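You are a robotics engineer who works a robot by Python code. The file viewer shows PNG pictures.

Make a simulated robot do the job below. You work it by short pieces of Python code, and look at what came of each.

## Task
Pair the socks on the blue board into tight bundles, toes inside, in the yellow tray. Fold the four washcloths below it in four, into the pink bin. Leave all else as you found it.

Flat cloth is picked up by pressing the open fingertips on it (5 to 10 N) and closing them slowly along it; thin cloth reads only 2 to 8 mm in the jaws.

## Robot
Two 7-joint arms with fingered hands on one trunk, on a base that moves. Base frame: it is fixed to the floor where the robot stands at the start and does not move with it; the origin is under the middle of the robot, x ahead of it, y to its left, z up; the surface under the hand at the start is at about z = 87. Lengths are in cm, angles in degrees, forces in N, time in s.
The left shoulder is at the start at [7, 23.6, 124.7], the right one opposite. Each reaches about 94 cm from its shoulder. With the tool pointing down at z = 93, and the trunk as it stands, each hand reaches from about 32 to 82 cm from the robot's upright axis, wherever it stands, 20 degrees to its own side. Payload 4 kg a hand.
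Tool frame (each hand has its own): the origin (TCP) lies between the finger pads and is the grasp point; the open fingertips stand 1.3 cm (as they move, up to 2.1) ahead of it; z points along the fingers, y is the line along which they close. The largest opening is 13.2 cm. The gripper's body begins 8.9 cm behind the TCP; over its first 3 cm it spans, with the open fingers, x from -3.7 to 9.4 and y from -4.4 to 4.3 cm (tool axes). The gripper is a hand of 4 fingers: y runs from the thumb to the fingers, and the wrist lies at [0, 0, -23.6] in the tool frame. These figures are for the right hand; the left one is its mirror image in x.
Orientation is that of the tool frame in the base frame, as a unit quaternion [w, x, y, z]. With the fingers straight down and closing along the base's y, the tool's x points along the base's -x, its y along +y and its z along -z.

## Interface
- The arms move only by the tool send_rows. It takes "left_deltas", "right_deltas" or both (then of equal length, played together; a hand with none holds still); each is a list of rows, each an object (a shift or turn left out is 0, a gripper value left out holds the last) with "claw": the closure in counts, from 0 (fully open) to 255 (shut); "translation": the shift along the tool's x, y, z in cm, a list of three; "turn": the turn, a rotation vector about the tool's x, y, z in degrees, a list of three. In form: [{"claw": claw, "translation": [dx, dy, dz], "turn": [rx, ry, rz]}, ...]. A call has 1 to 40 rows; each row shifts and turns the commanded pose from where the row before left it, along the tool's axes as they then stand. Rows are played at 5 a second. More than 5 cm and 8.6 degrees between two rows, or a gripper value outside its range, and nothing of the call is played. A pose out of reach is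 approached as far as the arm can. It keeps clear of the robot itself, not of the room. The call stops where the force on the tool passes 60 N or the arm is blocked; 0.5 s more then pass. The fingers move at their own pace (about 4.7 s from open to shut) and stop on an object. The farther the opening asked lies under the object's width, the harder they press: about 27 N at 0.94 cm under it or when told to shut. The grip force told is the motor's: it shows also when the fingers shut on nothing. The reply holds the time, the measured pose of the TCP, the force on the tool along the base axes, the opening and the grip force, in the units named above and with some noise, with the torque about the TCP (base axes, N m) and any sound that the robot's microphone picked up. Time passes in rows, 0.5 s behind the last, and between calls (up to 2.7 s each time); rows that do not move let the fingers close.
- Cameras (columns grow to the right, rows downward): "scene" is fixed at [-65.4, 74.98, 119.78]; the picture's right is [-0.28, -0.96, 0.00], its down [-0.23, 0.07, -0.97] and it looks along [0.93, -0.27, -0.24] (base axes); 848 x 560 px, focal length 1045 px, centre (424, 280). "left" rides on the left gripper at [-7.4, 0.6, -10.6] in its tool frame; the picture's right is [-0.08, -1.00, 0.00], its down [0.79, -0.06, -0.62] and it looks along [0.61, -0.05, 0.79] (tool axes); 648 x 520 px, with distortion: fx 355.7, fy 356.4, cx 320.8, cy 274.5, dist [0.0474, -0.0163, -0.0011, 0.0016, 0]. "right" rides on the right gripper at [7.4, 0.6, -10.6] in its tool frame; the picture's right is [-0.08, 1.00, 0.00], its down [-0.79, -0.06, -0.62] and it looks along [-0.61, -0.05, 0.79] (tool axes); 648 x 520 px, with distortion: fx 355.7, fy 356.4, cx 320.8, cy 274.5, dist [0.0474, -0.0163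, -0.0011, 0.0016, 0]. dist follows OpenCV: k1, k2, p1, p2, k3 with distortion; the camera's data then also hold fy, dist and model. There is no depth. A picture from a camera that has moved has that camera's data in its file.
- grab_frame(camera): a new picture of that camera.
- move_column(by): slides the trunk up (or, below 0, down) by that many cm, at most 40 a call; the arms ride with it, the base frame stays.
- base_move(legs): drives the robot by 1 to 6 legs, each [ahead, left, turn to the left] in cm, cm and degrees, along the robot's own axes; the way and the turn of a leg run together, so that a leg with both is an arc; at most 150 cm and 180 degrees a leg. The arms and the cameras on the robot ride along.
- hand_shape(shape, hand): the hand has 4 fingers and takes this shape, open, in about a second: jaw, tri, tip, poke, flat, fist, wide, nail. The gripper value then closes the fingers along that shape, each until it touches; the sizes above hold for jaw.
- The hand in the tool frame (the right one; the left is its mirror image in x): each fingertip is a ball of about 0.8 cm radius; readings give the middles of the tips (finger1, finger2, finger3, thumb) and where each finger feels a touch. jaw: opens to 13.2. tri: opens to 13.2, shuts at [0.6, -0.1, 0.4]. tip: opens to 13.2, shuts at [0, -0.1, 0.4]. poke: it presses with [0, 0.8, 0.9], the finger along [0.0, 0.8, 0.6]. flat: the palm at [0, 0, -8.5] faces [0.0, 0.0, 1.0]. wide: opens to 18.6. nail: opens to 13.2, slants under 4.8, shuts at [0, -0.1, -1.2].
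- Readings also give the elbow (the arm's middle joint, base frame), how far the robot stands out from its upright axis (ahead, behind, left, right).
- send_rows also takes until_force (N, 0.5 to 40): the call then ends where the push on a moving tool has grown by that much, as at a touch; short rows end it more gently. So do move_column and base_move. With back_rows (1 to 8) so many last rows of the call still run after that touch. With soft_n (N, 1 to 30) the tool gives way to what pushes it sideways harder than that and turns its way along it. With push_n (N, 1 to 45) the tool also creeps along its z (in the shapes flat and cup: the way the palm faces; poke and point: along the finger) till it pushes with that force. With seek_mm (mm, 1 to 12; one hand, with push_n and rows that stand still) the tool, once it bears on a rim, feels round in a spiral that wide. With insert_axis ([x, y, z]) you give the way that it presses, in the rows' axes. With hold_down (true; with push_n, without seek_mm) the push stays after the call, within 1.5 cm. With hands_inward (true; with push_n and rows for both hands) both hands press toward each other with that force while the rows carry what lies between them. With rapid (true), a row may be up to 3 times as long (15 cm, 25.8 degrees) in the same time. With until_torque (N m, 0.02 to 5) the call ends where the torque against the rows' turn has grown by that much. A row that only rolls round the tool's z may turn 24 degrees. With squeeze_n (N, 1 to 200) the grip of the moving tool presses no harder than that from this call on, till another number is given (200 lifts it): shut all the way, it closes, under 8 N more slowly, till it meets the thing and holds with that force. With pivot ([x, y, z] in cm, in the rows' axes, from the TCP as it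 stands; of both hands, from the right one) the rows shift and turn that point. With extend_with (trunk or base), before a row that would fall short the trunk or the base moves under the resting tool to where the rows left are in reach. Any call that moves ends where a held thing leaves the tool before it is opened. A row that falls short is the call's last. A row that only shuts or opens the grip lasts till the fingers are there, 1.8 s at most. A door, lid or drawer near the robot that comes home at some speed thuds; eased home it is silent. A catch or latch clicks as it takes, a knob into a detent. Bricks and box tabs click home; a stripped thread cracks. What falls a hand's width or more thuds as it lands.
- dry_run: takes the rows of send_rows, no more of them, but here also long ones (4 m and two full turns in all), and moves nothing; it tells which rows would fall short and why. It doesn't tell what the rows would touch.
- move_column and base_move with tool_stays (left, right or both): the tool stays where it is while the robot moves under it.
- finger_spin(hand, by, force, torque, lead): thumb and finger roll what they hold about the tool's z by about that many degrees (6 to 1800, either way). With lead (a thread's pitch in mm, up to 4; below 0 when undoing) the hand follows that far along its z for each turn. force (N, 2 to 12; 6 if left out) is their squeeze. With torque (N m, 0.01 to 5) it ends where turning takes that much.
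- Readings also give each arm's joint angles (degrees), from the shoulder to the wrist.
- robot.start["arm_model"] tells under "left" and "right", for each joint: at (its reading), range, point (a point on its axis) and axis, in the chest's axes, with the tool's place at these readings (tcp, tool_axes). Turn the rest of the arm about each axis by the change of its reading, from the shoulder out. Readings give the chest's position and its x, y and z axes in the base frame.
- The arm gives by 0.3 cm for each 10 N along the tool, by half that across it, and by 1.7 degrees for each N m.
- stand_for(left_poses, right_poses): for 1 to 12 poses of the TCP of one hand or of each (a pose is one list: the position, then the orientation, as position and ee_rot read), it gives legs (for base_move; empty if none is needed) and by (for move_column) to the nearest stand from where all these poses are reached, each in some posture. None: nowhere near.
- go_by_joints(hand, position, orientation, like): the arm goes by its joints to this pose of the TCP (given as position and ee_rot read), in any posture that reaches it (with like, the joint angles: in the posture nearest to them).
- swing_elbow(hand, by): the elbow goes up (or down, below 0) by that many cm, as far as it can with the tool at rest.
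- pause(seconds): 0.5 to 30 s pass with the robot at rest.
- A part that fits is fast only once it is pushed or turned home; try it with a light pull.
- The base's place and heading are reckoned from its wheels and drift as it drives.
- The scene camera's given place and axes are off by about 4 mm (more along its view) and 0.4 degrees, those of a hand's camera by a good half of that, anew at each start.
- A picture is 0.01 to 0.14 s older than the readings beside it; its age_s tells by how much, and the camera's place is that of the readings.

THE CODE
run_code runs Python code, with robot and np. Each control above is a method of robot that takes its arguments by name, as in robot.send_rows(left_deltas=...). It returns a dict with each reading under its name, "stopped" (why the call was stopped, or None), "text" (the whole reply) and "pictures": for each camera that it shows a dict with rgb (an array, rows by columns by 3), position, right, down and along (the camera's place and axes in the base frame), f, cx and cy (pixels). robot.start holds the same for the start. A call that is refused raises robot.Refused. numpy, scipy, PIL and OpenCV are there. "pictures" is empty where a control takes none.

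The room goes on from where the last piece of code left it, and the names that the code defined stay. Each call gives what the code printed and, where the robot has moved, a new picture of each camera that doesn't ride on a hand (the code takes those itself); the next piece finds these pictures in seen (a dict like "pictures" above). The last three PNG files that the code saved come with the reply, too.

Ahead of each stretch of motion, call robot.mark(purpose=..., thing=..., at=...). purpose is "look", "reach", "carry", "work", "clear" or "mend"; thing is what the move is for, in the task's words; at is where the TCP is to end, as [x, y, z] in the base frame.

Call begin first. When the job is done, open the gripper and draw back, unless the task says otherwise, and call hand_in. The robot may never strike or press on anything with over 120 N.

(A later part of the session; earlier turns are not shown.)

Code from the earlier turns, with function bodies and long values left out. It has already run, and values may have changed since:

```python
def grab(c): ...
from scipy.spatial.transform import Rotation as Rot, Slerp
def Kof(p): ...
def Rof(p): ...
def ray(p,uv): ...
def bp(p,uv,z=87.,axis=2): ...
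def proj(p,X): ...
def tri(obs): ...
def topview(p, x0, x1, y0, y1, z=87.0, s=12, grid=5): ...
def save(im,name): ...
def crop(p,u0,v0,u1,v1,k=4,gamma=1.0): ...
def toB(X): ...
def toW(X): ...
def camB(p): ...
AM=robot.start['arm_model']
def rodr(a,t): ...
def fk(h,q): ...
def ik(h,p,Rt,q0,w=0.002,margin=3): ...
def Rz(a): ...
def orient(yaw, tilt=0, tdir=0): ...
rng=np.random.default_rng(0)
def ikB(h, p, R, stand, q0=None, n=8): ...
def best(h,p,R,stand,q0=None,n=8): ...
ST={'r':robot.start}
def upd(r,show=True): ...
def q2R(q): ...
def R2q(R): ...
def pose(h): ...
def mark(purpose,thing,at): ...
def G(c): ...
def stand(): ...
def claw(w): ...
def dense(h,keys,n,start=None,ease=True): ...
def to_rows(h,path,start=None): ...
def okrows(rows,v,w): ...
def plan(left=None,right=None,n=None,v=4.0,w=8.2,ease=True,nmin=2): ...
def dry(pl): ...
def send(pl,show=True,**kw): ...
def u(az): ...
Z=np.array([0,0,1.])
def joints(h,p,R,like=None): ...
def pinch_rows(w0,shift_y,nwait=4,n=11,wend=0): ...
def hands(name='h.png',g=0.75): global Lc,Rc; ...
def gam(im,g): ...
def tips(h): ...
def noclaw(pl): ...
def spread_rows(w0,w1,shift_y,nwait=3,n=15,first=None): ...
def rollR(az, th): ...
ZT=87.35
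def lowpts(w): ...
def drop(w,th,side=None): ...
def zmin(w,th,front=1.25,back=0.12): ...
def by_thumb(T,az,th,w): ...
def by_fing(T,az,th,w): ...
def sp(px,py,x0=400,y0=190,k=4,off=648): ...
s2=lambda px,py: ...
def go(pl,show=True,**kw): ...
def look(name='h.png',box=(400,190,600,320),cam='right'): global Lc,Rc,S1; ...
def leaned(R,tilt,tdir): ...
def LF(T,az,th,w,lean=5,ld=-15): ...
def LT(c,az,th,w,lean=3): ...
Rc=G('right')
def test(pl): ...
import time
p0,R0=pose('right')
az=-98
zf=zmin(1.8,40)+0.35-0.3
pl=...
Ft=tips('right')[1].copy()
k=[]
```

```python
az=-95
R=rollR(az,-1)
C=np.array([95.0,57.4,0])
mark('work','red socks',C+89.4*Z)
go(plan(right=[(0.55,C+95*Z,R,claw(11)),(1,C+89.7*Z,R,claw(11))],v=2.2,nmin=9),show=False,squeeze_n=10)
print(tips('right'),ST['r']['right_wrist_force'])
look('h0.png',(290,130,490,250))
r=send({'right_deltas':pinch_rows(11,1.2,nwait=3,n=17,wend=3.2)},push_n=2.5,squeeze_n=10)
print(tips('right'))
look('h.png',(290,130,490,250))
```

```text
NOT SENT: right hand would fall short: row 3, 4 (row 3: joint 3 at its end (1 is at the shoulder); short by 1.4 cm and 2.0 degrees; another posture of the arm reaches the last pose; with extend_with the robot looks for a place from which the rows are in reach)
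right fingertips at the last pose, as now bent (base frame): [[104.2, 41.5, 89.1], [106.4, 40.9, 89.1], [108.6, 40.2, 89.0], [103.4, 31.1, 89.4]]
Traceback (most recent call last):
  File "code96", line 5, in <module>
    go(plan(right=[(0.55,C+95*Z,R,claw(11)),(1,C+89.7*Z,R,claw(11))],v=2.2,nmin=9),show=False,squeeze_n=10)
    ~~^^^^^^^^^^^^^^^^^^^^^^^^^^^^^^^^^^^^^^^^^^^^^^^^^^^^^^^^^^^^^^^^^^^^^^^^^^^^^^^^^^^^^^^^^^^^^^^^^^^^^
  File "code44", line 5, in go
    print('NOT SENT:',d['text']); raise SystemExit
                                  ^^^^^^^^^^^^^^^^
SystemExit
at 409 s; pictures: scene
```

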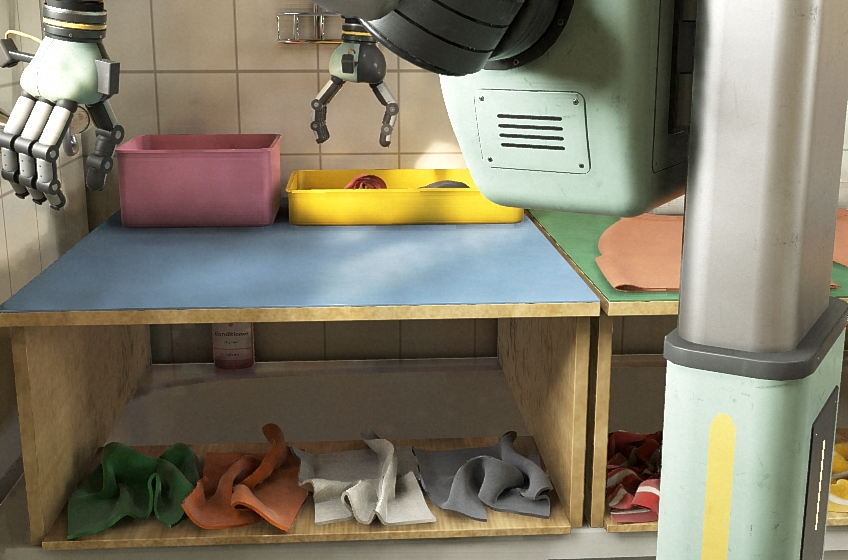

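```python
C=np.array([94.6,57.4,0])
for lean in (3,5,8,11):
    R=leaned(rollR(az,0),lean,-5)
    pl=plan(right=[(0.55,C+95*Z-0.5*u(0),R,claw(11)),(1,C+89.7*Z,R,claw(11))],v=2.2,nmin=9)
    ok,t=test(pl); print(lean,ok,t)
    if ok: break
go(pl,show=False,squeeze_n=10)
print(tips('right'),ST['r']['right_wrist_force'])
look('h0.png',(290,130,490,250))
r=send({'right_deltas':pinch_rows(11,1.2,nwait=3,n=17,wend=3.2)},push_n=2.5,squeeze_n=10)
print(tips('right'))
look('h.png',(290,130,490,250))
```

```text
3 True every row is in reach
[[92.97 63.78 88.83]
 [95.28 63.5  88.97]
 [97.52 63.33 89.21]
 [94.08 50.82 89.21]] [-0.3, -1.5, -0.3]
t=417.5 stopped=None
 left: p=[ 30.11  88.03 102.99] z=[ 0.11  0.13 -0.98] y=[-0.86  0.51 -0.03] F=[-0.08  0.39  0.6 ] w=5.95 g=0.0 q=[ 125.   35. -116.  109.  -72.   16. -103.] el=[ -2.  83. 138.]
 right: p=[94.77 58.52 89.33] z=[ 0.05 -0.   -1.  ] y=[0.09 1.   0.  ] F=[-0.09 -0.53  3.2 ] w=2.67 g=0.6 q=[  97.   27. -145.   26.  -66.   46.   67.] el=[ 66.  43. 123.]
 extra {'left_mean force': [0.04, 0.35, 0.68], 'right_mean force': [0.2, -0.89, 2.44], 'right_touch': [[2.83, 2.13, 1.34], None, None, None], "right joints allow a turn about the tool's z of": [110.0, -240.0]}
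[[92.67 60.88 88.91]
 [95.   60.61 88.9 ]
 [97.25 60.37 88.93]
 [94.62 56.56 89.  ]]
at 418 s; pictures: scene, h0.png, h.png
```

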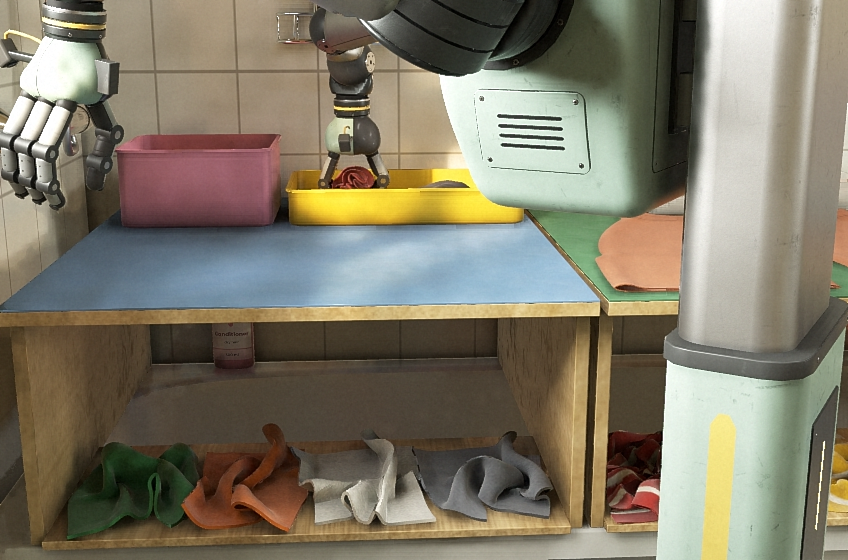

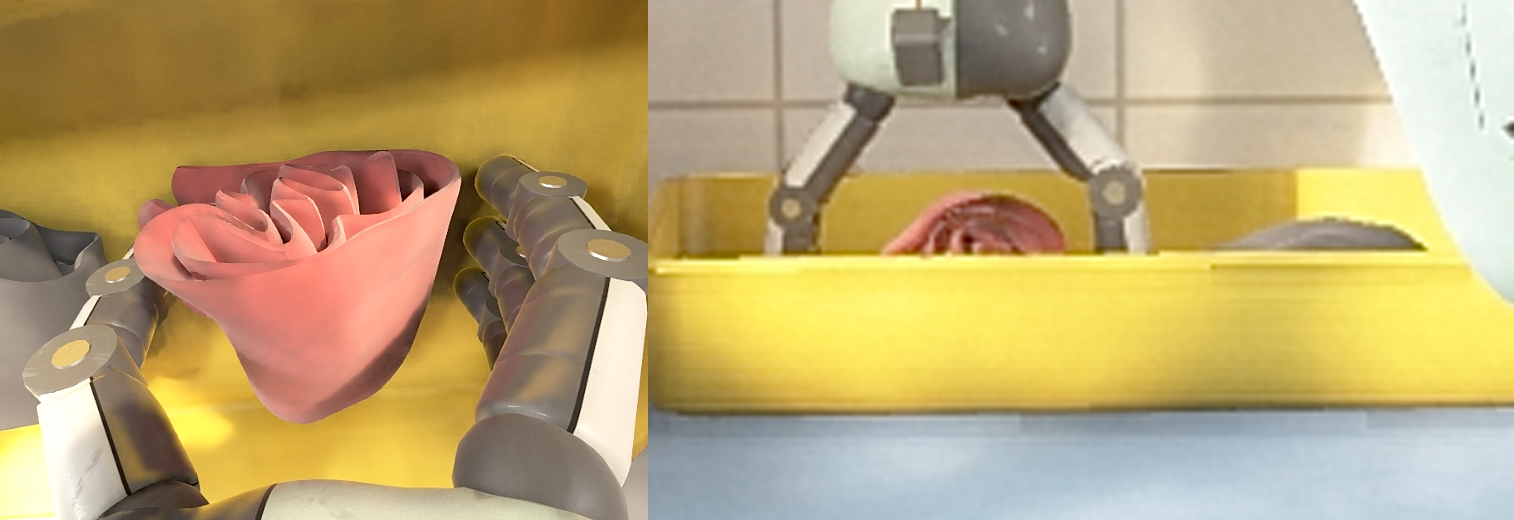

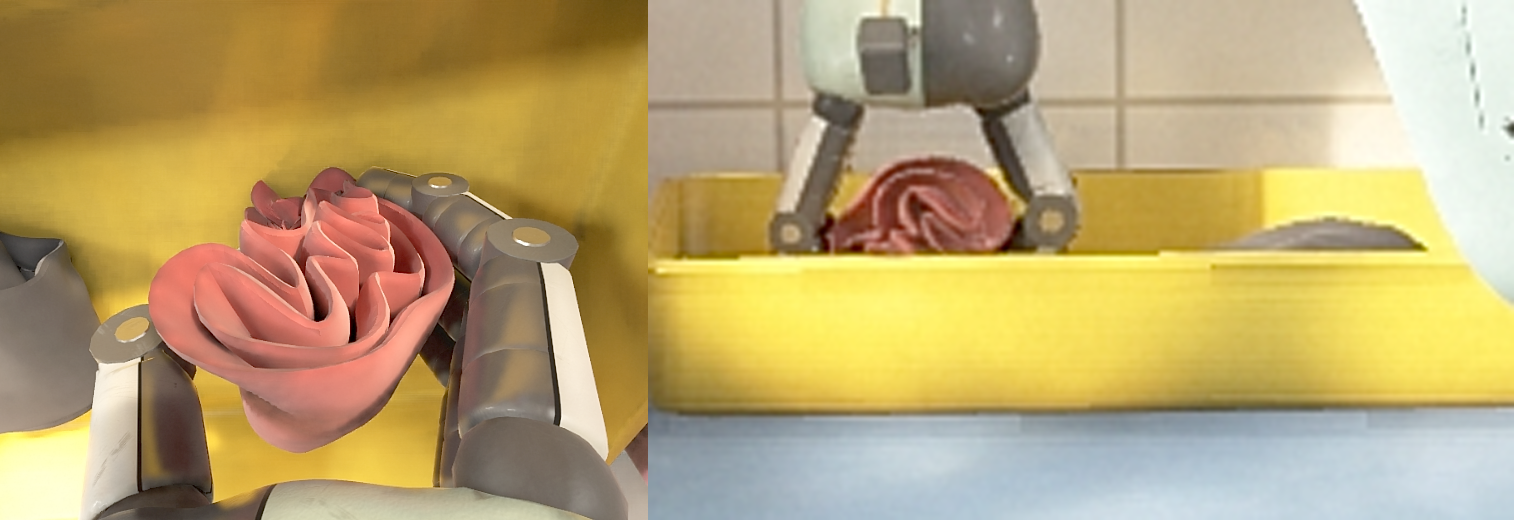

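```python
p0,R0=pose('right')
end=np.array([90.5,57.5,101])
mark('clear','red socks',end)
pl=plan(right=[(0.1,p0+0.6*Z,R0,claw(3.2)),(0.6,p0+0.8*Z-0.3*u(90),R0,claw(9.3)),(0.78,p0+4.5*Z-0.5*u(90)-0.7*u(0),leaned(rollR(az,2),6,-5),claw(10)),(1,end,leaned(rollR(az,3),8,-5),claw(10))],v=3.2,nmin=22,ease=False)
go(pl,squeeze_n=12)
look('h.png',(290,130,490,250))
save(topview(Rc,84,108,34,72,90.5,22),'t.png'); print(Rc['position'])
```

```text
t=426.3 stopped=None
 left: p=[ 30.19  88.03 102.97] z=[ 0.11  0.13 -0.98] y=[-0.86  0.51 -0.03] F=[0.03 0.31 0.8 ] w=5.95 g=0.1 q=[ 125.   35. -116.  109.  -72.   16. -103.] el=[ -2.  83. 138.]
 right: p=[ 90.43  57.58 100.93] z=[ 0.14  0.04 -0.99] y=[0.08 1.   0.05] F=[ 0.08 -1.31  0.  ] w=9.89 g=0.0 q=[ 116.   44. -124.   61.  -80.   17.   73.] el=[ 69.  33. 132.]
 extra {"right joints allow a turn about the tool's z of": [100.0, -250.0]}
[ 81.75  58.34 110.41]
at 426 s; pictures: scene, h.png, t.png
```

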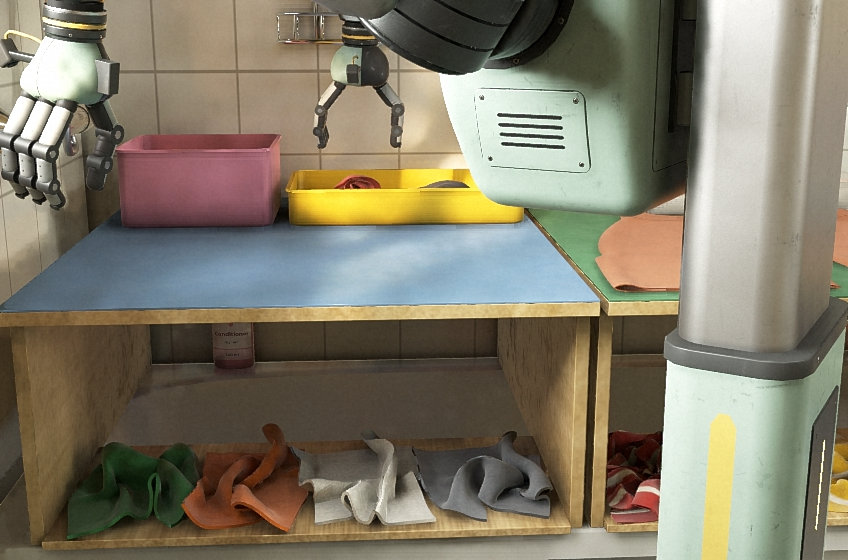

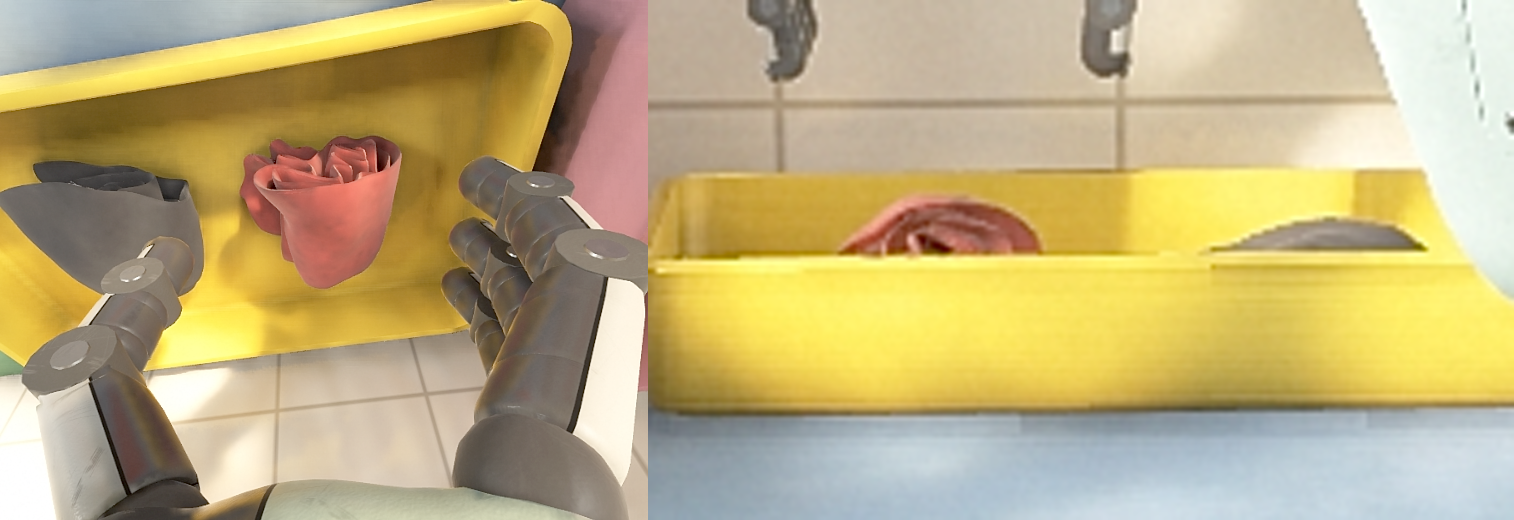

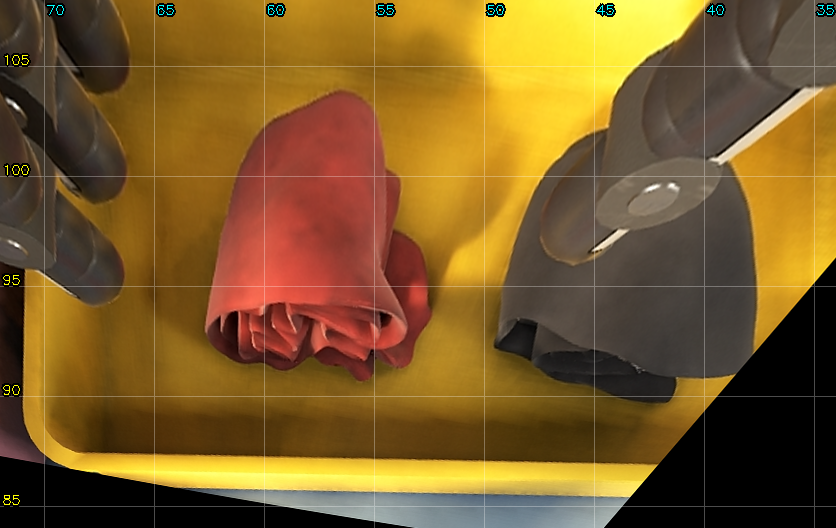

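```python
def avg(cam='scene',n=6):
    ps=[G(cam) for _ in range(n)]
    p=dict(ps[-1]); p['rgb']=np.mean([q['rgb'].astype(float) for q in ps],0).round().astype(np.uint8); return p
S1=avg()
save(crop(S1,50,405,320,555,5,0.6),'a.png'); save(crop(S1,290,405,570,545,5,0.7),'c.png')
for nm,uv in [('green FL',(68,537)),('orange FL',(200,526)),('orange FR',(290,529)),('white FL',(315,524)),('white FR',(436,520)),('grey F',(487,520)),('grey FR',(550,517)),('shelf FL',(42,543)),('shelf FR',(570,526))]:
    print(nm,bp(S1,uv,58.2))
print(robot.start['arm_model'])
```

```text
green FL [40.2  95.03 58.2 ]
orange FL [41.97 79.24 58.2 ]
orange FR [40.37 67.92 58.2 ]
white FL [41.5  64.85 58.2 ]
white FR [41.51 49.54 58.2 ]
grey F [41.05 43.08 58.2 ]
grey FR [41.31 34.93 58.2 ]
shelf FL [38.87 97.79 58.2 ]
shelf FR [38.71 32.89 58.2 ]
{'left': {'at': [1.04, 128.4, -12.17, 131.3, -55.33, 21.72, -136.35], 'range': [[-66.0, 170.0], [-23.0, 147.0], [-147.0, 147.0], [2.0, 144.0], [-84.0, 84.0], [-115.0, 115.0], [-172.0, 172.0]], 'point': [[6.65, 15.99, 0.08], [6.65, 23.31, 0.09], [6.52, 31.47, 6.58], [9.28, 50.9, 21.26], [32.16, 41.31, 7.88], [34.24, 43.38, 0.6], [34.29, 43.35, -4.9]], 'axis': [[0.0, -1.0, -0.0019], [0.9998, 0.0, 0.021], [0.013, -0.7825, -0.6225], [-0.1946, 0.6087, -0.7692], [-0.6375, -0.6744, -0.3724], [-0.7238, 0.6899, -0.0104], [-0.0094, 0.0053, 0.9999]], 'slides': [False, False, False, False, False, False, False], 'tcp': [34.46, 43.25, -23.03], 'tool_axes': [[-1.0, -0.0004, -0.0094], [-0.0003, 1.0, -0.0053], [0.0094, -0.0053, -0.9999]]}, 'right': {'at': [124.11, -0.41, -110.14, 91.69, -68.29, 32.95, 92.66], 'range': [[-66.0, 170.0], [-23.0, 147.0], [-147.0, 147.0], [2.0, 144.0], [-84.0, 84.0], [-115.0, 115.0], [-172.0, 172.0]], 'point': [[6.65, -16.47, 0.01], [6.65,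 -23.79, 0.0], [15.26, -23.73, 5.87], [35.95, -20.63, 18.66], [43.15, 5.78, 11.92], [47.49, 6.0, 5.39], [47.56, 6.03, -0.11]], 'axis': [[0.0, -1.0, -0.0019], [0.5632, 0.0016, -0.8263], [0.8263, 0.006, 0.5632], [-0.5308, 0.3427, 0.7751], [0.8315, 0.0337, 0.5545], [-0.044, 0.999, 0.0053], [0.0123, 0.0058, -0.9999]], 'slides': [False, False, False, False, False, False, False], 'tcp': [47.79, 6.14, -18.25], 'tool_axes': [[-0.9999, 0.0024, -0.0123], [0.0023, 1.0, 0.0058], [0.0123, 0.0058, -0.9999]]}}
at 426 s; pictures: a.png, c.png
```

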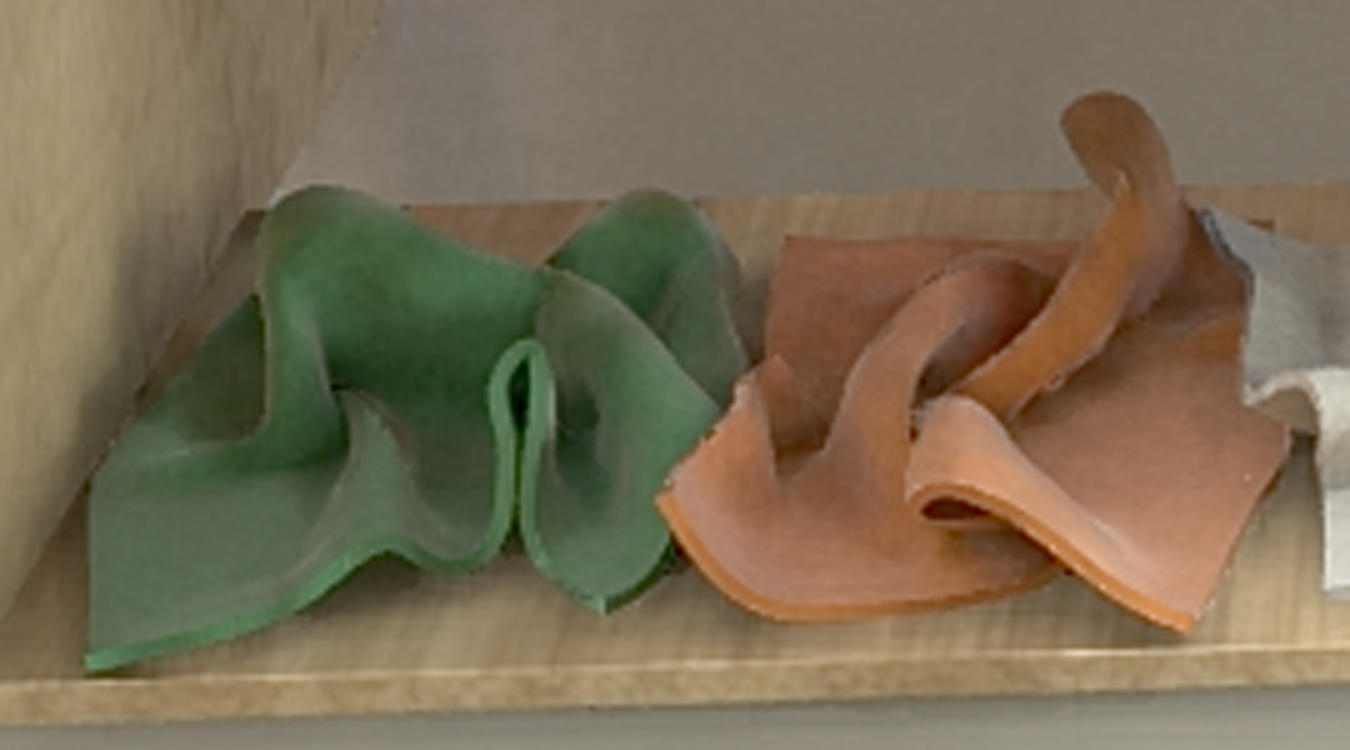

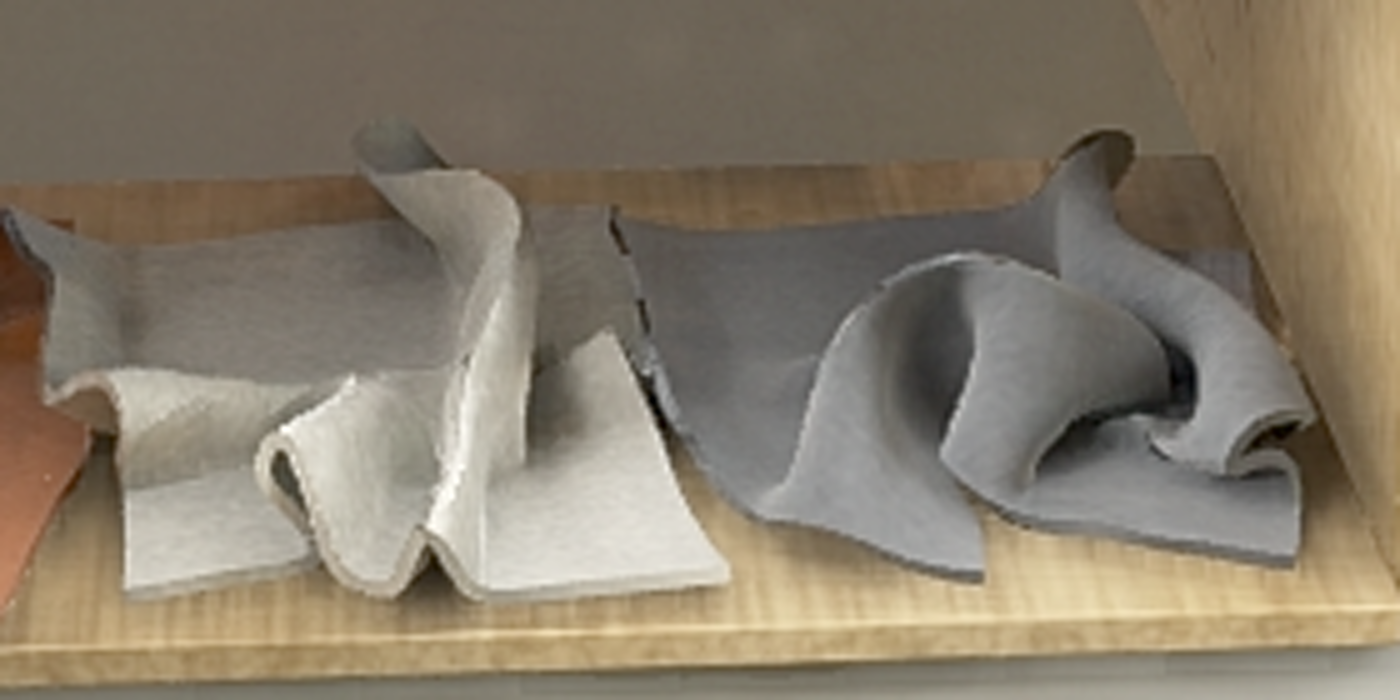

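```python
def fwd(az,tilt): return orient(az,tilt,az)   # fingers on top, thumb below, pointing toward az
LP={
'g0':([42,92,55],fwd(12,50)),
'g1':([38,91.5,58.3],fwd(12,72)),
'w1':([38,62.5,58.3],fwd(0,72)),
'gr1':([38,44,58.3],fwd(0,72)),
'up':([33,80,95],fwd(10,55)),
'hang':([55,75,124],fwd(20,50)),
'spr':([38.5,62,117],leaned(orient(90,10,90),25,0)),
'mid':([38.5,82,100],leaned(orient(90,0,90),15,0)),
'end':([38.5,64,91],leaned(orient(90,25,90),15,0)),
'e2':([37.5,69,88],fwd(0,70)),
'f2':([38,69,104],fwd(0,30)),
'f3':([50,69,92],fwd(0,-25)),
}
RP={
'airA':([54,70,98],leaned(orient(20,0,0),65,110)),
'airB':([54,70,98],leaned(orient(200,0,0),65,110)),
'sprA':([63,62,117],leaned(orient(90,15,90),15,180)),
'midA':([63,82,100],leaned(orient(90,5,90),10,180)),
'endA':([63,64,91],leaned(orient(90,25,90),10,180)),
'sprB':([63,62,117],leaned(orient(270,15,90),15,180)),
'endB':([63,64,91],leaned(orient(270,25,90),10,180)),
}
for H,zc in [(25,122),(40,122),(55,122)]:
    print('== ',H,zc)
    for h,P in(('left',LP),('right',RP)):
        rg=np.array(AM[h]['range'])
        for nm,(p,R) in P.items():
            e,q,el=best(h,np.array(p,float),R,(13.2,33,H,zc),None,7)
            print(h[0],nm,round(e,1),np.round(q).astype(int),'m',int(np.minimum(q-rg[:,0],rg[:,1]-q).min()),'el',np.round(el).astype(int))
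```

```text
==  25 122
l g0 0.0 [ -6  39 -22  67  -9   4  36] m 59 el [ 1 76 94]
l g1 0.0 [-13  37 -23  60  12  32  39] m 52 el [-2 74 94]
l w1 0.0 [-27 -12  32  76 -58   9 -34] m 10 el [ 0 47 90]
l gr1 0.0 [-20  17 -66  75  46  18  18] m 37 el [-3 60 90]
l up 4.0 [-28  20  57 141 -81 -13  63] m 3 el [-8 65 93]
l hang 0.0 [136  52 -95 128 -81  -6 162] m 3 el [ 14  87 139]
l spr 3.1 [ -30  139   87  141  -81   34 -100] m 3 el [ 14  82 147]
l mid 0.0 [ -11  133    2  133  -38   14 -145] m 11 el [  6  83 145]
l end 7.0 [   6   34  -43  141    0 -112  116] m 3 el [ 7 76 93]
l e2 0.0 [  42   82 -126  141   59  -11   33] m 3 el [ -2  90 115]
l f2 6.6 [-63 109  87 141 -78   9 137] m 3 el [  7  91 128]
l f3 0.0 [ 110   13 -128   84  -81   39  124] m 3 el [ 37  76 132]
r airA 0.0 [ 42  13 -38  95 -66 -11 138] m 17 el [55 20 98]
r airB 0.0 [ 53  22 -57  98 -50  -2 -33] m 33 el [ 59  16 104]
r sprA 0.0 [ 123    2 -106   58  -81   53   87] m 3 el [ 56  29 140]
r midA 7.8 [ 113  -20 -138   47  -27   57  125] m 3 el [ 51  40 133]
r endA 0.0 [ 72  13 -65  75 -81  -9  82] m 3 el [ 62  24 113]
r sprB 0.0 [ 138    3 -136   74  -23   67  -51] m 10 el [ 52  26 146]
r endB 0.0 [ 100   15 -111   84  -45   17  -77] m 35 el [ 63  23 127]
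==  40 122
l g0 0.0 [ 16  34 -46  57 -10   4  37] m 55 el [ 0 76 94]
l g1 0.0 [  4  31 -32  54  -4  31  27] m 51 el [-3 71 92]
l w1 0.0 [-17  25 -38  80   2  21   9] m 47 el [-10  61  91]
l gr1 0.0 [-20  16 -61  76  25  19   6] m 38 el [-9 54 89]
l up 1.4 [-10  30  27 141 -81 -26  73] m 3 el [-10  68  93]
l hang 0.0 [119  34 -79 115 -81 -12 153] m 3 el [ 13  86 137]
l spr 18.9 [  19   -4  -31  141    0 -112   84] m 3 el [16 61 90]
l mid 11.2 [  10  -10    4  130    0 -112   47] m 3 el [14 57 89]
l end 5.0 [  15   27  -54  140    0 -112  109] m 3 el [ 2 72 92]
l e2 0.0 [-12  68 -45 137  15 -16  36] m 6 el [-17  79 107]
l f2 1.8 [ 97  52 -74 141 -81  -1 141] m 3 el [  5  90 126]
l f3 0.0 [ 109  -15 -136   61  -81   52  110] m 3 el [ 35  68 131]
r airA 0.0 [ 77  50 -94 114 -17   1 165] m 6 el [ 68  16 116]
r airB 0.0 [ 76  51 -92 114 -18   1 -15] m 29 el [ 68  16 116]
r sprA 0.0 [ 125   28 -103   81  -81   43  100] m 3 el [ 63  26 140]
r midA 0.0 [ 87 -18  13   5 -40 -95   7] m 3 el [ 53  48 124]
r endA 0.0 [ 71  37 -67  95 -76  -6  94] m 7 el [ 67  23 114]
r sprB 0.0 [ 147   20 -144   91  -28   60  -52] m 3 el [ 56  25 148]
r endB 0.0 [ 103   37 -115  100  -45   10  -72] m 31 el [ 68  23 127]
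==  55 122
l g0 0.0 [ 41  20 -90  40   1  11  59] m 38 el [ 3 75 97]
l g1 0.0 [ 22  18 -40  36 -18  33  14] m 34 el [-1 69 92]
l w1 0.0 [  3  27 -68  74  10  18  20] m 49 el [-11  62  90]
l gr1 0.0 [-15  15 -63  75  11  17   0] m 37 el [-11  50  89]
l up 0.0 [ 41  67 -55 136 -34 -26  83] m 8 el [-21  80 111]
l hang 0.0 [112  16 -73 101 -78 -15 142] m 6 el [ 10  82 136]
l spr 0.0 [ 134   19  -83  128  -74   18 -114] m 9 el [  5  77 146]
l mid 0.0 [ 138   16 -144  109  -27   24 -143] m 3 el [  6  77 145]
l end 0.0 [ 110   -9 -110  124  -81  -15  -98] m 3 el [ 23  74 133]
l e2 0.0 [  4  50 -45 130 -12 -19  39] m 13 el [-20  70  98]
l f2 0.0 [ 93  34 -72 132 -81  -6 134] m 3 el [  2  87 125]
l f3 13.1 [  97  -20 -144   35   81  112 -111] m 3 el [ 27  71 124]
r airA 0.0 [ 42  71 -56 126 -24  -3 161] m 10 el [ 69  16 113]
r airB 0.0 [ 12  31   4 123 -74 -14 -32] m 10 el [57 22 94]
r sprA 0.0 [ 136   50 -113   97  -81   41  107] m 3 el [ 67  26 139]
r midA 0.0 [ 109    8 -125   46  -73   45   96] m 10 el [ 58  51 132]
r endA 0.0 [ 103   63 -113  113  -51    4  108] m 30 el [ 71  23 125]
r sprB 0.0 [-19 144  24 104 -38  55 -55] m 3 el [ 59  24 148]
r endB 0.0 [ 78  64 -80 112 -65  -1 -77] m 19 el [ 71  23 119]
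at 426 s; pictures: none, as the robot has not moved
```

```python
Lc=avg('left',3)
save(gam(topview(Lc,-60,50,-40,115,0.5,6,10),0.7),'t.png')
save(gam(Lc['rgb'],0.7),'l.png')
print(Lc['position'])
print(list(robot.start['pictures'].keys()))
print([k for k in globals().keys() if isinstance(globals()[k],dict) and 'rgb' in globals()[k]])
```

```text
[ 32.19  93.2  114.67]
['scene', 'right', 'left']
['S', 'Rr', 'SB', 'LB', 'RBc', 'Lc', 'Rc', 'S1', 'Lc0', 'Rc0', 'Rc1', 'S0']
at 426 s; pictures: t.png, l.png
```

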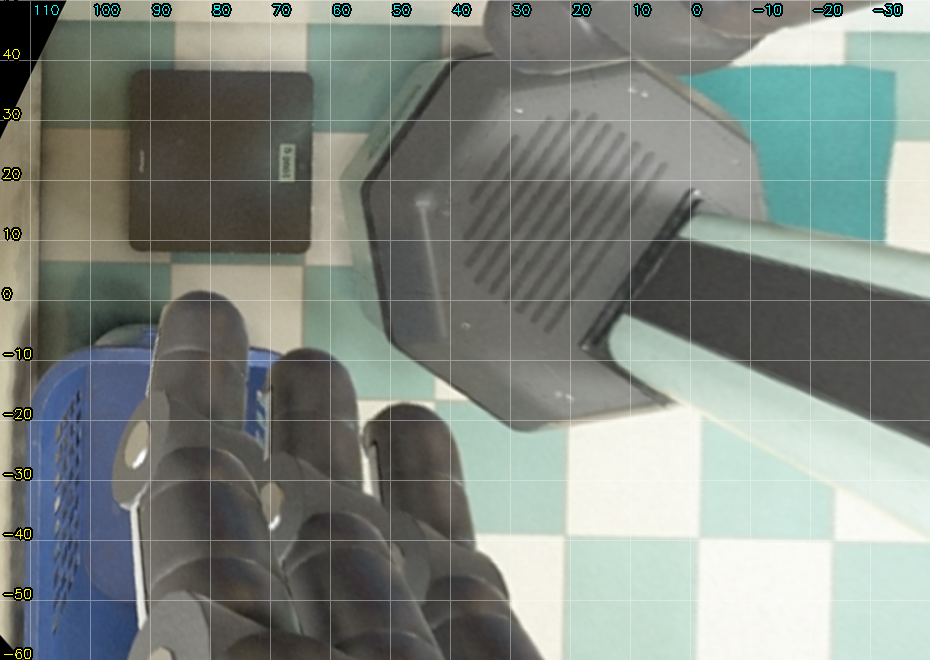

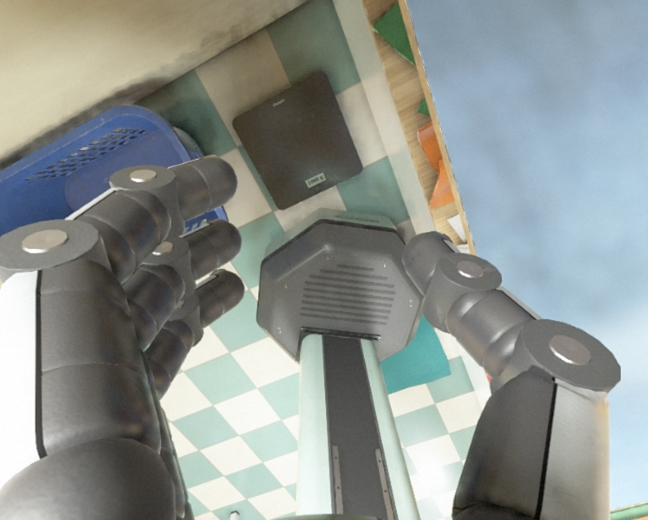

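```python
save(crop(Lc,340,0,490,270,4,0.6),'a.png')
S1=avg(); save(crop(S1,0,480,424,560,3,0.7),'c.png')
save(gam(topview(Lc,28,52,35,105,58.2,16,5),0.6),'t.png')
```

```text
at 426 s; pictures: a.png, c.png, t.png
```

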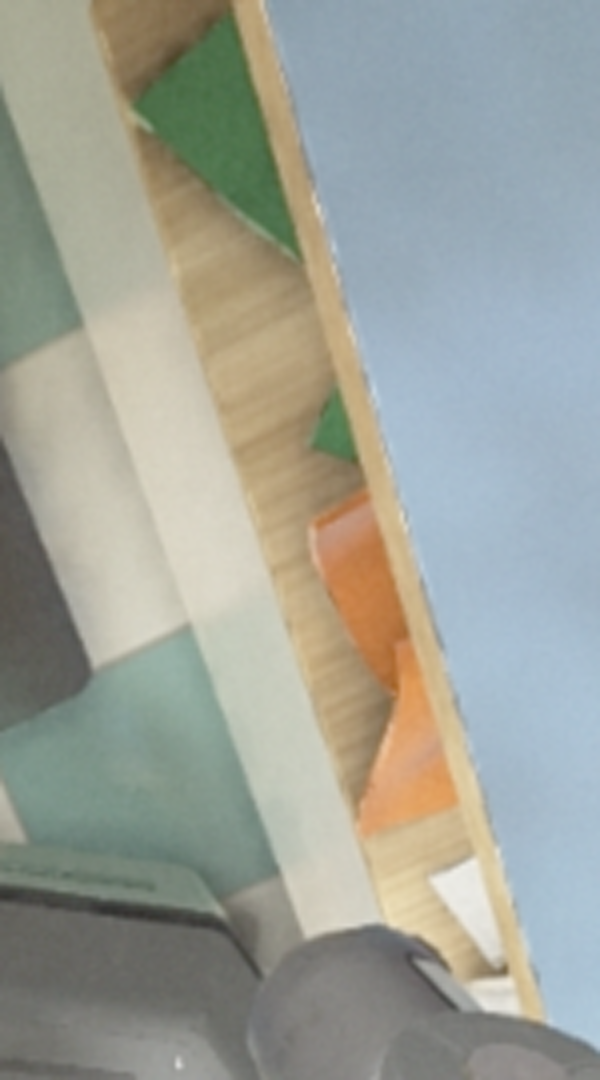

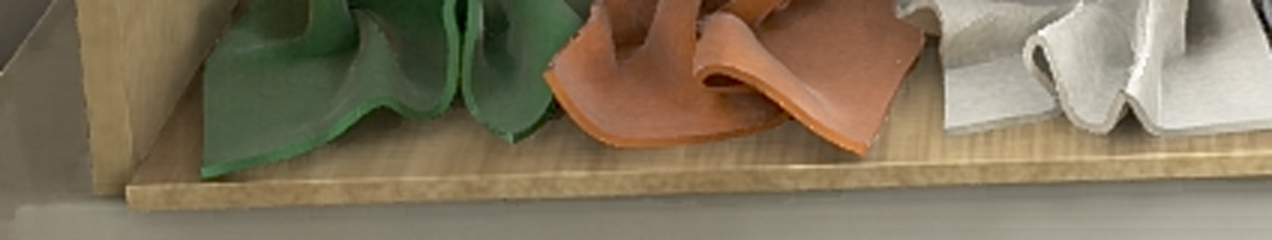

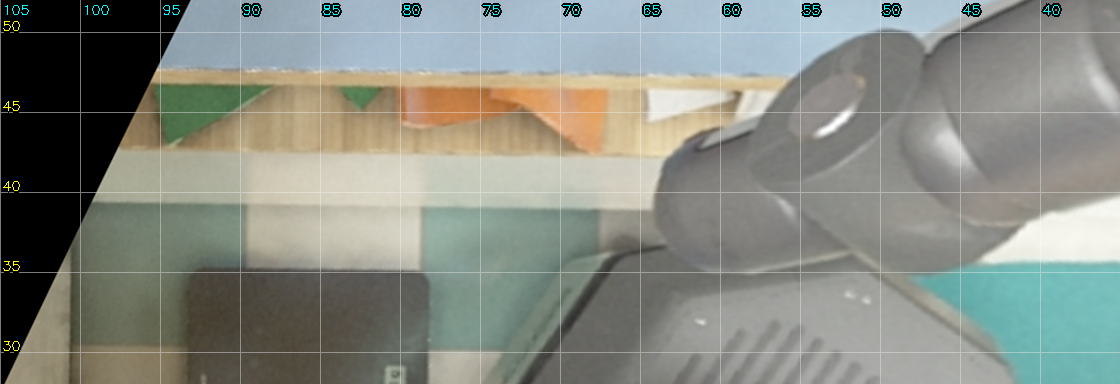

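```python
for nm,a,c in [('green FL',(373.3,27),(67.5,537)),('green FR',(417.5,111),(170.7,526)),('orange FL',(417.5,132),(183,504)),('orange FR',(430,208),(287,530)),('white FL',(447.5,219.5),(315,522.5))]:
    print(nm,tri([(Lc,a),(S1,c)]))
for z in (57,57.3,57.6):
    print(z,bp(Lc,[(363,3),(398,118),(432,222)],z)[:,0],bp(S1,[(43,542),(200,538),(400,531.5)],z)[:,0])
print('tub foot',bp(Lc,[(342,30),(385,155),(410,220)],0))
print('board edge',bp(Lc,[(407,2),(440,120),(472,240)],87.3))
print('side wall foot', bp(S1,[(40,545),(31,545)],42.5,0),bp(S1,[(40,545),(31,545)],56.2))
```

```text
green FL (array([43.09, 95.16, 56.86]), [0.7584186231135838, 0.7584186231135656])
green FR (array([45.25, 82.83, 56.94]), [0.6725040047201375, 0.6725040047201172])
orange FL (array([43.57, 80.91, 60.75]), [0.5779097481787079, 0.5779097481786747])
orange FR (array([42.43, 67.92, 57.38]), [0.6060865670519885, 0.6060865670519917])
white FL (array([44.52, 64.5 , 57.23]), [0.5679704382368683, 0.567970438236877])
57 [43.02 42.58 42.27] [41.43 41.1  41.06]
57.3 [42.96 42.52 42.22] [40.85 40.53 40.48]
57.6 [42.91 42.47 42.17] [40.27 39.95 39.91]
tub foot [[46.58 98.73  0.  ]
 [45.68 64.12  0.  ]
 [45.75 40.41  0.  ]]
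board edge [[39.78 94.02 87.3 ]
 [39.75 86.7  87.3 ]
 [39.5  76.52 87.3 ]]
side wall foot [[ 42.5   99.23  56.05]
 [ 42.5  100.33  56.09]] [[ 42.21  99.13  56.2 ]
 [ 42.29 100.26  56.2 ]]
at 426 s; pictures: none, as the robot has not moved
```

```python
LP={
'g0':([44,92,54.5],fwd(12,45)),
'g1':([41.5,91.5,57],fwd(12,65)),
'gr1':([41.5,44,57],fwd(0,65)),
'up':([33,78,95],fwd(10,55)),
'hang':([50,68,122],fwd(20,60)),
'spr':([38.5,54,116],leaned(orient(90,15,90),40,0)),
'mid':([38.5,74,100],leaned(orient(90,10,90),35,0)),
'end':([38.5,56,91],leaned(orient(90,25,90),30,0)),
'e2':([37.5,61,88],fwd(0,65)),
'f2':([38,61,104],fwd(0,35)),
'f3':([50,61,92],fwd(0,0)),
}
RP={
'airA':([50,62,96],leaned(orient(0,0,0),65,90)),
'airB':([50,62,96],leaned(orient(180,0,0),65,90)),
'sprA':([63,54,116],leaned(orient(90,35,90),0,180)),
'midA':([63,74,100],leaned(orient(90,25,90),0,180)),
'endA':([63,56,91],leaned(orient(90,30,90),0,180)),
}
def ev(st):
    out=[]
    for h,P in(('left',LP),('right',RP)):
        rg=np.array(AM[h]['range'])
        for nm,(p,R) in P.items():
            e,q,el=best(h,np.array(p,float),R,st,None,5)
            out.append((nm,int(np.minimum(q-rg[:,0],rg[:,1]-q).min()) if e<0.3 else -int(e+1),q,el))
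    return out
res={}
for st in [(8,34,55,122),(3,35,45,122),(3,35,45,132),(-2,36,35,122),(-2,36,50,122),(-2,36,50,130),(-8,37,45,122)]:
    res[st]=ev(st); print(st,' '.join(f'{n}:{m}' for n,m,_,_ in res[st]))
```

```text
(8, 34, 55, 122) g0:8 g1:21 gr1:28 up:9 hang:7 spr:9 mid:3 end:-1 e2:12 f2:-5 f3:-1 airA:-1 airB:3 sprA:16 midA:-4 endA:19
(3, 35, 45, 122) g0:15 g1:28 gr1:24 up:8 hang:5 spr:3 mid:3 end:-2 e2:12 f2:-4 f3:3 airA:11 airB:12 sprA:26 midA:23 endA:16
(3, 35, 45, 132) g0:-7 g1:-7 gr1:-2 up:18 hang:20 spr:12 mid:22 end:-2 e2:27 f2:6 f3:3 airA:23 airB:24 sprA:12 midA:6 endA:7
(-2, 36, 35, 122) g0:22 g1:34 gr1:17 up:8 hang:8 spr:-10 mid:3 end:3 e2:14 f2:3 f3:-5 airA:23 airB:25 sprA:10 midA:3 endA:28
(-2, 36, 50, 122) g0:-4 g1:-2 gr1:13 up:19 hang:3 spr:-7 mid:12 end:4 e2:22 f2:13 f3:-5 airA:-6 airB:15 sprA:3 midA:23 endA:22
(-2, 36, 50, 130) g0:-9 g1:-8 gr1:-3 up:24 hang:10 spr:-4 mid:26 end:14 e2:33 f2:19 f3:-6 airA:23 airB:23 sprA:23 midA:11 endA:26
(-8, 37, 45, 122) g0:-5 g1:-3 gr1:-1 up:21 hang:3 spr:12 mid:11 end:5 e2:28 f2:8 f3:-7 airA:-1 airB:27 sprA:12 midA:17 endA:11
at 426 s; pictures: none, as the robot has not moved
```

```python
def fkv(h,Q):
    m=AM[h];N=len(Q);R=np.tile(np.eye(3),(N,1,1));t=np.zeros((N,3));pts=[];axs=[]
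    for i in range(7):
        a=np.array(m['axis'][i]);a=a/np.linalg.norm(a);p=np.array(m['point'][i])
        pts.append(R@p+t);axs.append(R@a)
        Ri=Rot.from_rotvec(np.radians(Q[:,i]-m['at'][i])[:,None]*a).as_matrix()
        t=np.einsum('nij,nj->ni',R,p-Ri@p)+t;R=R@Ri
    return R@np.array(m['tcp'])+t,R@np.array(m['tool_axes']).T,np.stack(pts,1),np.stack(axs,1)
def ikall(h,p,R,st,N=120,it=45):
    C=Rz(st[2]);c=np.array([st[0],st[1],st[3]])+C@[0.3,0.2,0]
    pl=C.T@(np.array(p,float)-c);Rl=C.T@R
    rg=np.array(AM[h]['range']);Q=rg[:,0]+(rg[:,1]-rg[:,0])*rng.uniform(.05,.95,(N,7))
    for k in range(it):
        a,Rr_,pts,axs=fkv(h,Q)
        e=np.c_[pl-a,25*Rot.from_matrix(Rl@Rr_.transpose(0,2,1)).as_rotvec()]
        J=np.concatenate([np.cross(axs,a[:,None]-pts),25*axs],2).transpose(0,2,1)
        lam=30 if k<it-15 else 1
        dq=np.einsum('nji,nj->ni',J,np.linalg.solve(J@J.transpose(0,2,1)+lam*np.eye(6),e[...,None])[...,0])
        dq=np.degrees(dq);dq*=np.minimum(1,25/np.abs(dq).max(1,keepdims=True).clip(1e-6))
        Q=Q+dq; Q[:,6]=(Q[:,6]+180)%360-180; Q[:,:6]=np.clip(Q[:,:6],rg[:6,0],rg[:6,1])
    a,Rr_,pts,axs=fkv(h,Q)
    err=np.linalg.norm(np.c_[pl-a,25*Rot.from_matrix(Rl@Rr_.transpose(0,2,1)).as_rotvec()],axis=1)
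    ok=err<0.3
    M=np.minimum(Q-rg[:,0],rg[:,1]-Q).min(1)
    El=pts[:,3]@C.T+c
    o=np.argsort(-M[ok]); return M[ok][o],Q[ok][o],El[ok][o]
def ev(st,LP,RP,show=False):
    out=[]
    for h,P in(('left',LP),('right',RP)):
        for nm,(p,R) in P.items():
            M,Q,El=ikall(h,p,R,st,60,35)
            out.append(f'{nm}:{int(M[0]) if len(M) else "X"}')
            if show and len(M): print(h[0],nm,int(M[0]),Q[0].round().astype(int),El[0].round().astype(int))
    print(st,' '.join(out))
LP={
'up':([33,80,97],fwd(10,50)),
'hang':([52,74,122],fwd(20,55)),
'spr':([38.5,64,116],leaned(orient(90,15,90),30,0)),
'mid':([38.5,84,100],leaned(orient(90,10,90),20,0)),
'end':([38.5,66,91],leaned(orient(90,20,90),15,0)),
'e2':([37.5,71,88],fwd(0,65)),
'f2':([38,71,104],fwd(0,30)),
'f3':([50,71,92],fwd(0,0)),
}
RP={
'airA':([52,68,96],leaned(orient(0,0,0),55,90)),
'airB':([52,68,96],leaned(orient(180,0,0),55,90)),
'sprA':([63,64,116],leaned(orient(90,30,90),0,180)),
'midA':([63,84,100],leaned(orient(90,25,90),0,180)),
'endA':([63,66,91],leaned(orient(90,25,90),0,180)),
}
t0=time.time()
for st in [(13.2,33,H,z) for z in (132,143) for H in (25,40,55)]+[(5,34,40,135),(5,34,55,135)]:
    ev(st,LP,RP)
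print(time.time()-t0)
```

```text
(13.2, 33, 25, 132) up:2 hang:X spr:X mid:10 end:6 e2:19 f2:X f3:15 airA:34 airB:37 sprA:15 midA:X endA:32
(13.2, 33, 40, 132) up:8 hang:10 spr:X mid:17 end:11 e2:23 f2:2 f3:23 airA:27 airB:26 sprA:28 midA:25 endA:28
(13.2, 33, 55, 132) up:16 hang:18 spr:4 mid:18 end:16 e2:30 f2:14 f3:4 airA:17 airB:17 sprA:21 midA:31 endA:35
(13.2, 33, 25, 143) up:18 hang:0 spr:X mid:16 end:21 e2:39 f2:2 f3:26 airA:41 airB:46 sprA:33 midA:X endA:31
(13.2, 33, 40, 143) up:23 hang:12 spr:X mid:17 end:25 e2:43 f2:11 f3:22 airA:40 airB:40 sprA:30 midA:22 endA:41
(13.2, 33, 55, 143) up:30 hang:24 spr:6 mid:19 end:27 e2:49 f2:22 f3:11 airA:31 airB:31 sprA:21 midA:38 endA:45
(5, 34, 40, 135) up:18 hang:19 spr:9 mid:19 end:12 e2:33 f2:16 f3:19 airA:36 airB:37 sprA:27 midA:21 endA:36
(5, 34, 55, 135) up:27 hang:29 spr:11 mid:13 end:16 e2:41 f2:27 f3:X airA:27 airB:27 sprA:25 midA:30 endA:40
2.492452621459961
at 426 s; pictures: none, as the robot has not moved
```

```python
RW=leaned(orient(25,0,0),45,115)
preG=np.array([36,90.5,63.5])
mark('reach','green washcloth',[44,92,57])
pl=plan(left=[(0.45,[26,87,90],leaned(orient(85),20,20),None),(0.75,[29,89,73],leaned(orient(35),38,15),None),(1,preG,fwd(10,42),claw(5.5))],
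        right=[(0.5,[76,55,103],leaned(orient(60),20,90),None),(1,[63,56,103],RW,claw(6))],v=3.6,w=8.2)
print(test(pl),len(pl['left_deltas']))
for s in [([26,87,90],leaned(orient(85),20,20)),([29,89,73],leaned(orient(35),38,15)),(preG,fwd(10,42)),([44.3,92.3,56.3],fwd(10,34)),([42,92.3,57],fwd(10,62))]:
    M,Q,El=ikall('left',s[0],s[1],stand()); print(M[:1].round(),Q[:1].round(),El[:1].round(),'elbow range',El.min(0).round(),El.max(0).round())
print(robot.dry_run(**pl))
```

```text
(False, 'left hand would fall short: row 14, 15, 16, 17, 18, 19, 20, 21, 22, 23, 24, 25, 26, 27, 28 (row 14: joint 3, 7 at its end (1 is at the shoulder); short by 1.5 cm and 6.0 ') 28
[4.] [[ -50.  141.   29.  122.  -31.   -2. -168.]] [[ -5.  83. 138.]] elbow range [-12.  82. 114.] [ -3.  86. 140.]
[41.] [[ 18.  49. -39. 103. -42. -26.  77.]] [[-17.  75. 100.]] elbow range [-17.  56.  88.] [ 26.  87. 122.]
[64.] [[ 41.  41. -79.  78. -18.  -9.  56.]] [[ -8.  80. 101.]] elbow range [-9. 55. 88.] [ 22.  85. 113.]
[37.] [[ 52.  14. -99.  39. -19.   4.  68.]] [[  9.  78. 101.]] elbow range [ 8. 63. 93.] [ 21.  79. 105.]
[33.] [[ 33.  18. -72.  35.  -1.  25.  43.]] [[ 2. 73. 94.]] elbow range [ 2. 66. 93.] [16. 74. 98.]
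{'stopped': None, 'text': 'left hand would fall short: row 14, 15, 16, 17, 18, 19, 20, 21, 22, 23, 24, 25, 26, 27, 28 (row 14: joint 3, 7 at its end (1 is at the shoulder); short by 1.5 cm and 6.0 degrees; another posture of the arm reaches the last pose; with extend_with the robot looks for a place from which the rows are in reach)\nleft fingertips at the last pose, as now bent (base frame): [[57.2, 78.6, 65.7], [57.3, 80.9, 65.7], [57.4, 83.2, 65.7], [51.5, 81.1, 60.6]]\nright fingertips at the last pose, as now bent (base frame): [[78.5, 44.8, 104.1], [79.0, 43.2, 102.5], [79.2, 41.5, 100.9], [67.6, 40.5, 102.6]]', 'left hand would fall short': 'row 14, 15, 16, 17, 18, 19, 20, 21, 22, 23, 24, 25, 26, 27, 28 (row 14: joint 3, 7 at its end (1 is at the shoulder); short by 1.5 cm and 6.0 degrees; another posture of the arm reaches the last pose; with extend_with the robot looks for a place from which the rows are in reach)', 'left fingertips at the last pose, as now bent (base frame)': [[57.2, 78.6, 65.7], [57.3, 80.9, 65.7], [57.4, 83.2, 65.7], [51.5, 81.1, 60.6]], 'right fingertips at the last pose, as now bent (base frame)': [[78.5, 44.8, 104.1], [79.0, 43.2, 102.5], [79.2, 41.5, 100.9], [67.6, 40.5, 102.6]], 'pictures': {}}
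at 426 s; pictures: scene
```

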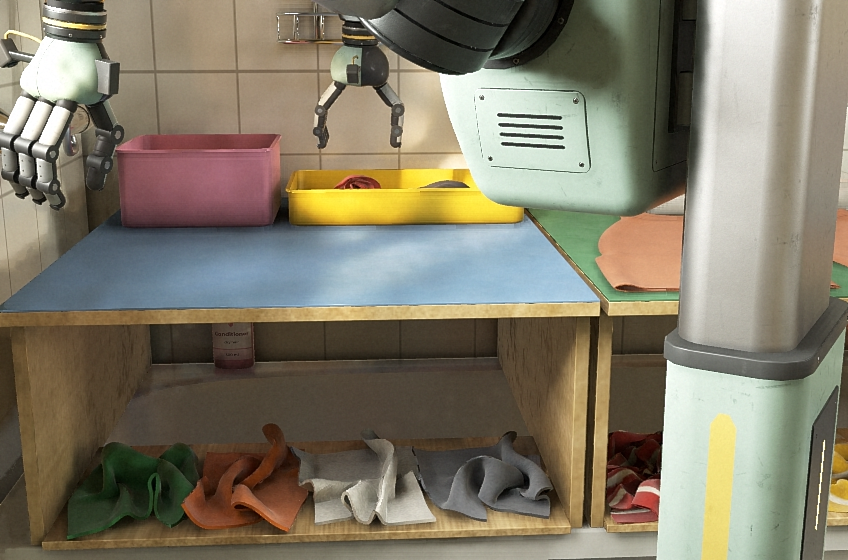

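```python
pl=plan(left=[(0.33,[27,88,94],leaned(orient(225),15,20),None),(0.68,[28,89,78],leaned(orient(305),32,15),None),(1,preG,fwd(10,42),claw(5.5))],
        right=[(0.5,[76,55,103],leaned(orient(60),20,90),None),(1,[63,56,103],RW,claw(6))],v=3.6,w=8.4,ease=False)
print(test(pl),len(pl['left_deltas']))
n=len(pl['left_deltas']); m=int(n*0.7)
if test(pl)[0]:
    send({k:v[:m] for k,v in pl.items()})
    rest={k:v[m:] for k,v in pl.items()}
    el=toB(ST['r']['left_elbow'])
    if el[0]<18 and not ST['r']['stopped']: send(rest)
    look('h.png',(0,380,260,560),'left')
```

```text
(True, 'every row is in reach') 28
t=431.1 stopped=None
 left: p=[27.93 89.   78.05] z=[ 0.51  0.14 -0.85] y=[ 0.52 -0.83  0.18] F=[-0.2  -0.04  0.8 ] w=5.95 g=0.1 q=[  80.   59. -111.  112.  -30.  -18.   20.] el=[-14.  85. 117.]
 right: p=[ 71.23  55.02 102.9 ] z=[-0.14  0.43 -0.89] y=[0.69 0.69 0.23] F=[-0.02 -1.33  0.3 ] w=8.46 g=0.1 q=[ 126.   78. -114.  112.  -71.   19.  136.] el=[ 69.  13. 127.]
 extra {"left joints allow a turn about the tool's z of": [200.0, -160.0], "right joints allow a turn about the tool's z of": [30.0, -310.0]}
t=433.4 stopped=None
 left: p=[35.98 90.42 63.46] z=[ 0.66  0.12 -0.74] y=[0.73 0.13 0.67] F=[0.  0.  0.9] w=5.55 g=0.0 q=[  53.   42. -100.   80.   -8.   -8.   68.] el=[ -7.  82. 105.]
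 right: p=[ 63.03  55.85 102.93] z=[-0.3   0.64 -0.71] y=[ 0.91  0.42 -0.  ] F=[-0.46 -0.71  0.6 ] w=5.95 g=0.1 q=[ 121.   92. -113.  126.  -54.   21.  164.] el=[ 66.   7. 122.]
 extra {"left joints allow a turn about the tool's z of": [270.0, -190.0], "right joints allow a turn about the tool's z of": [0.0, -330.0]}
at 433 s; pictures: scene, h.png
```

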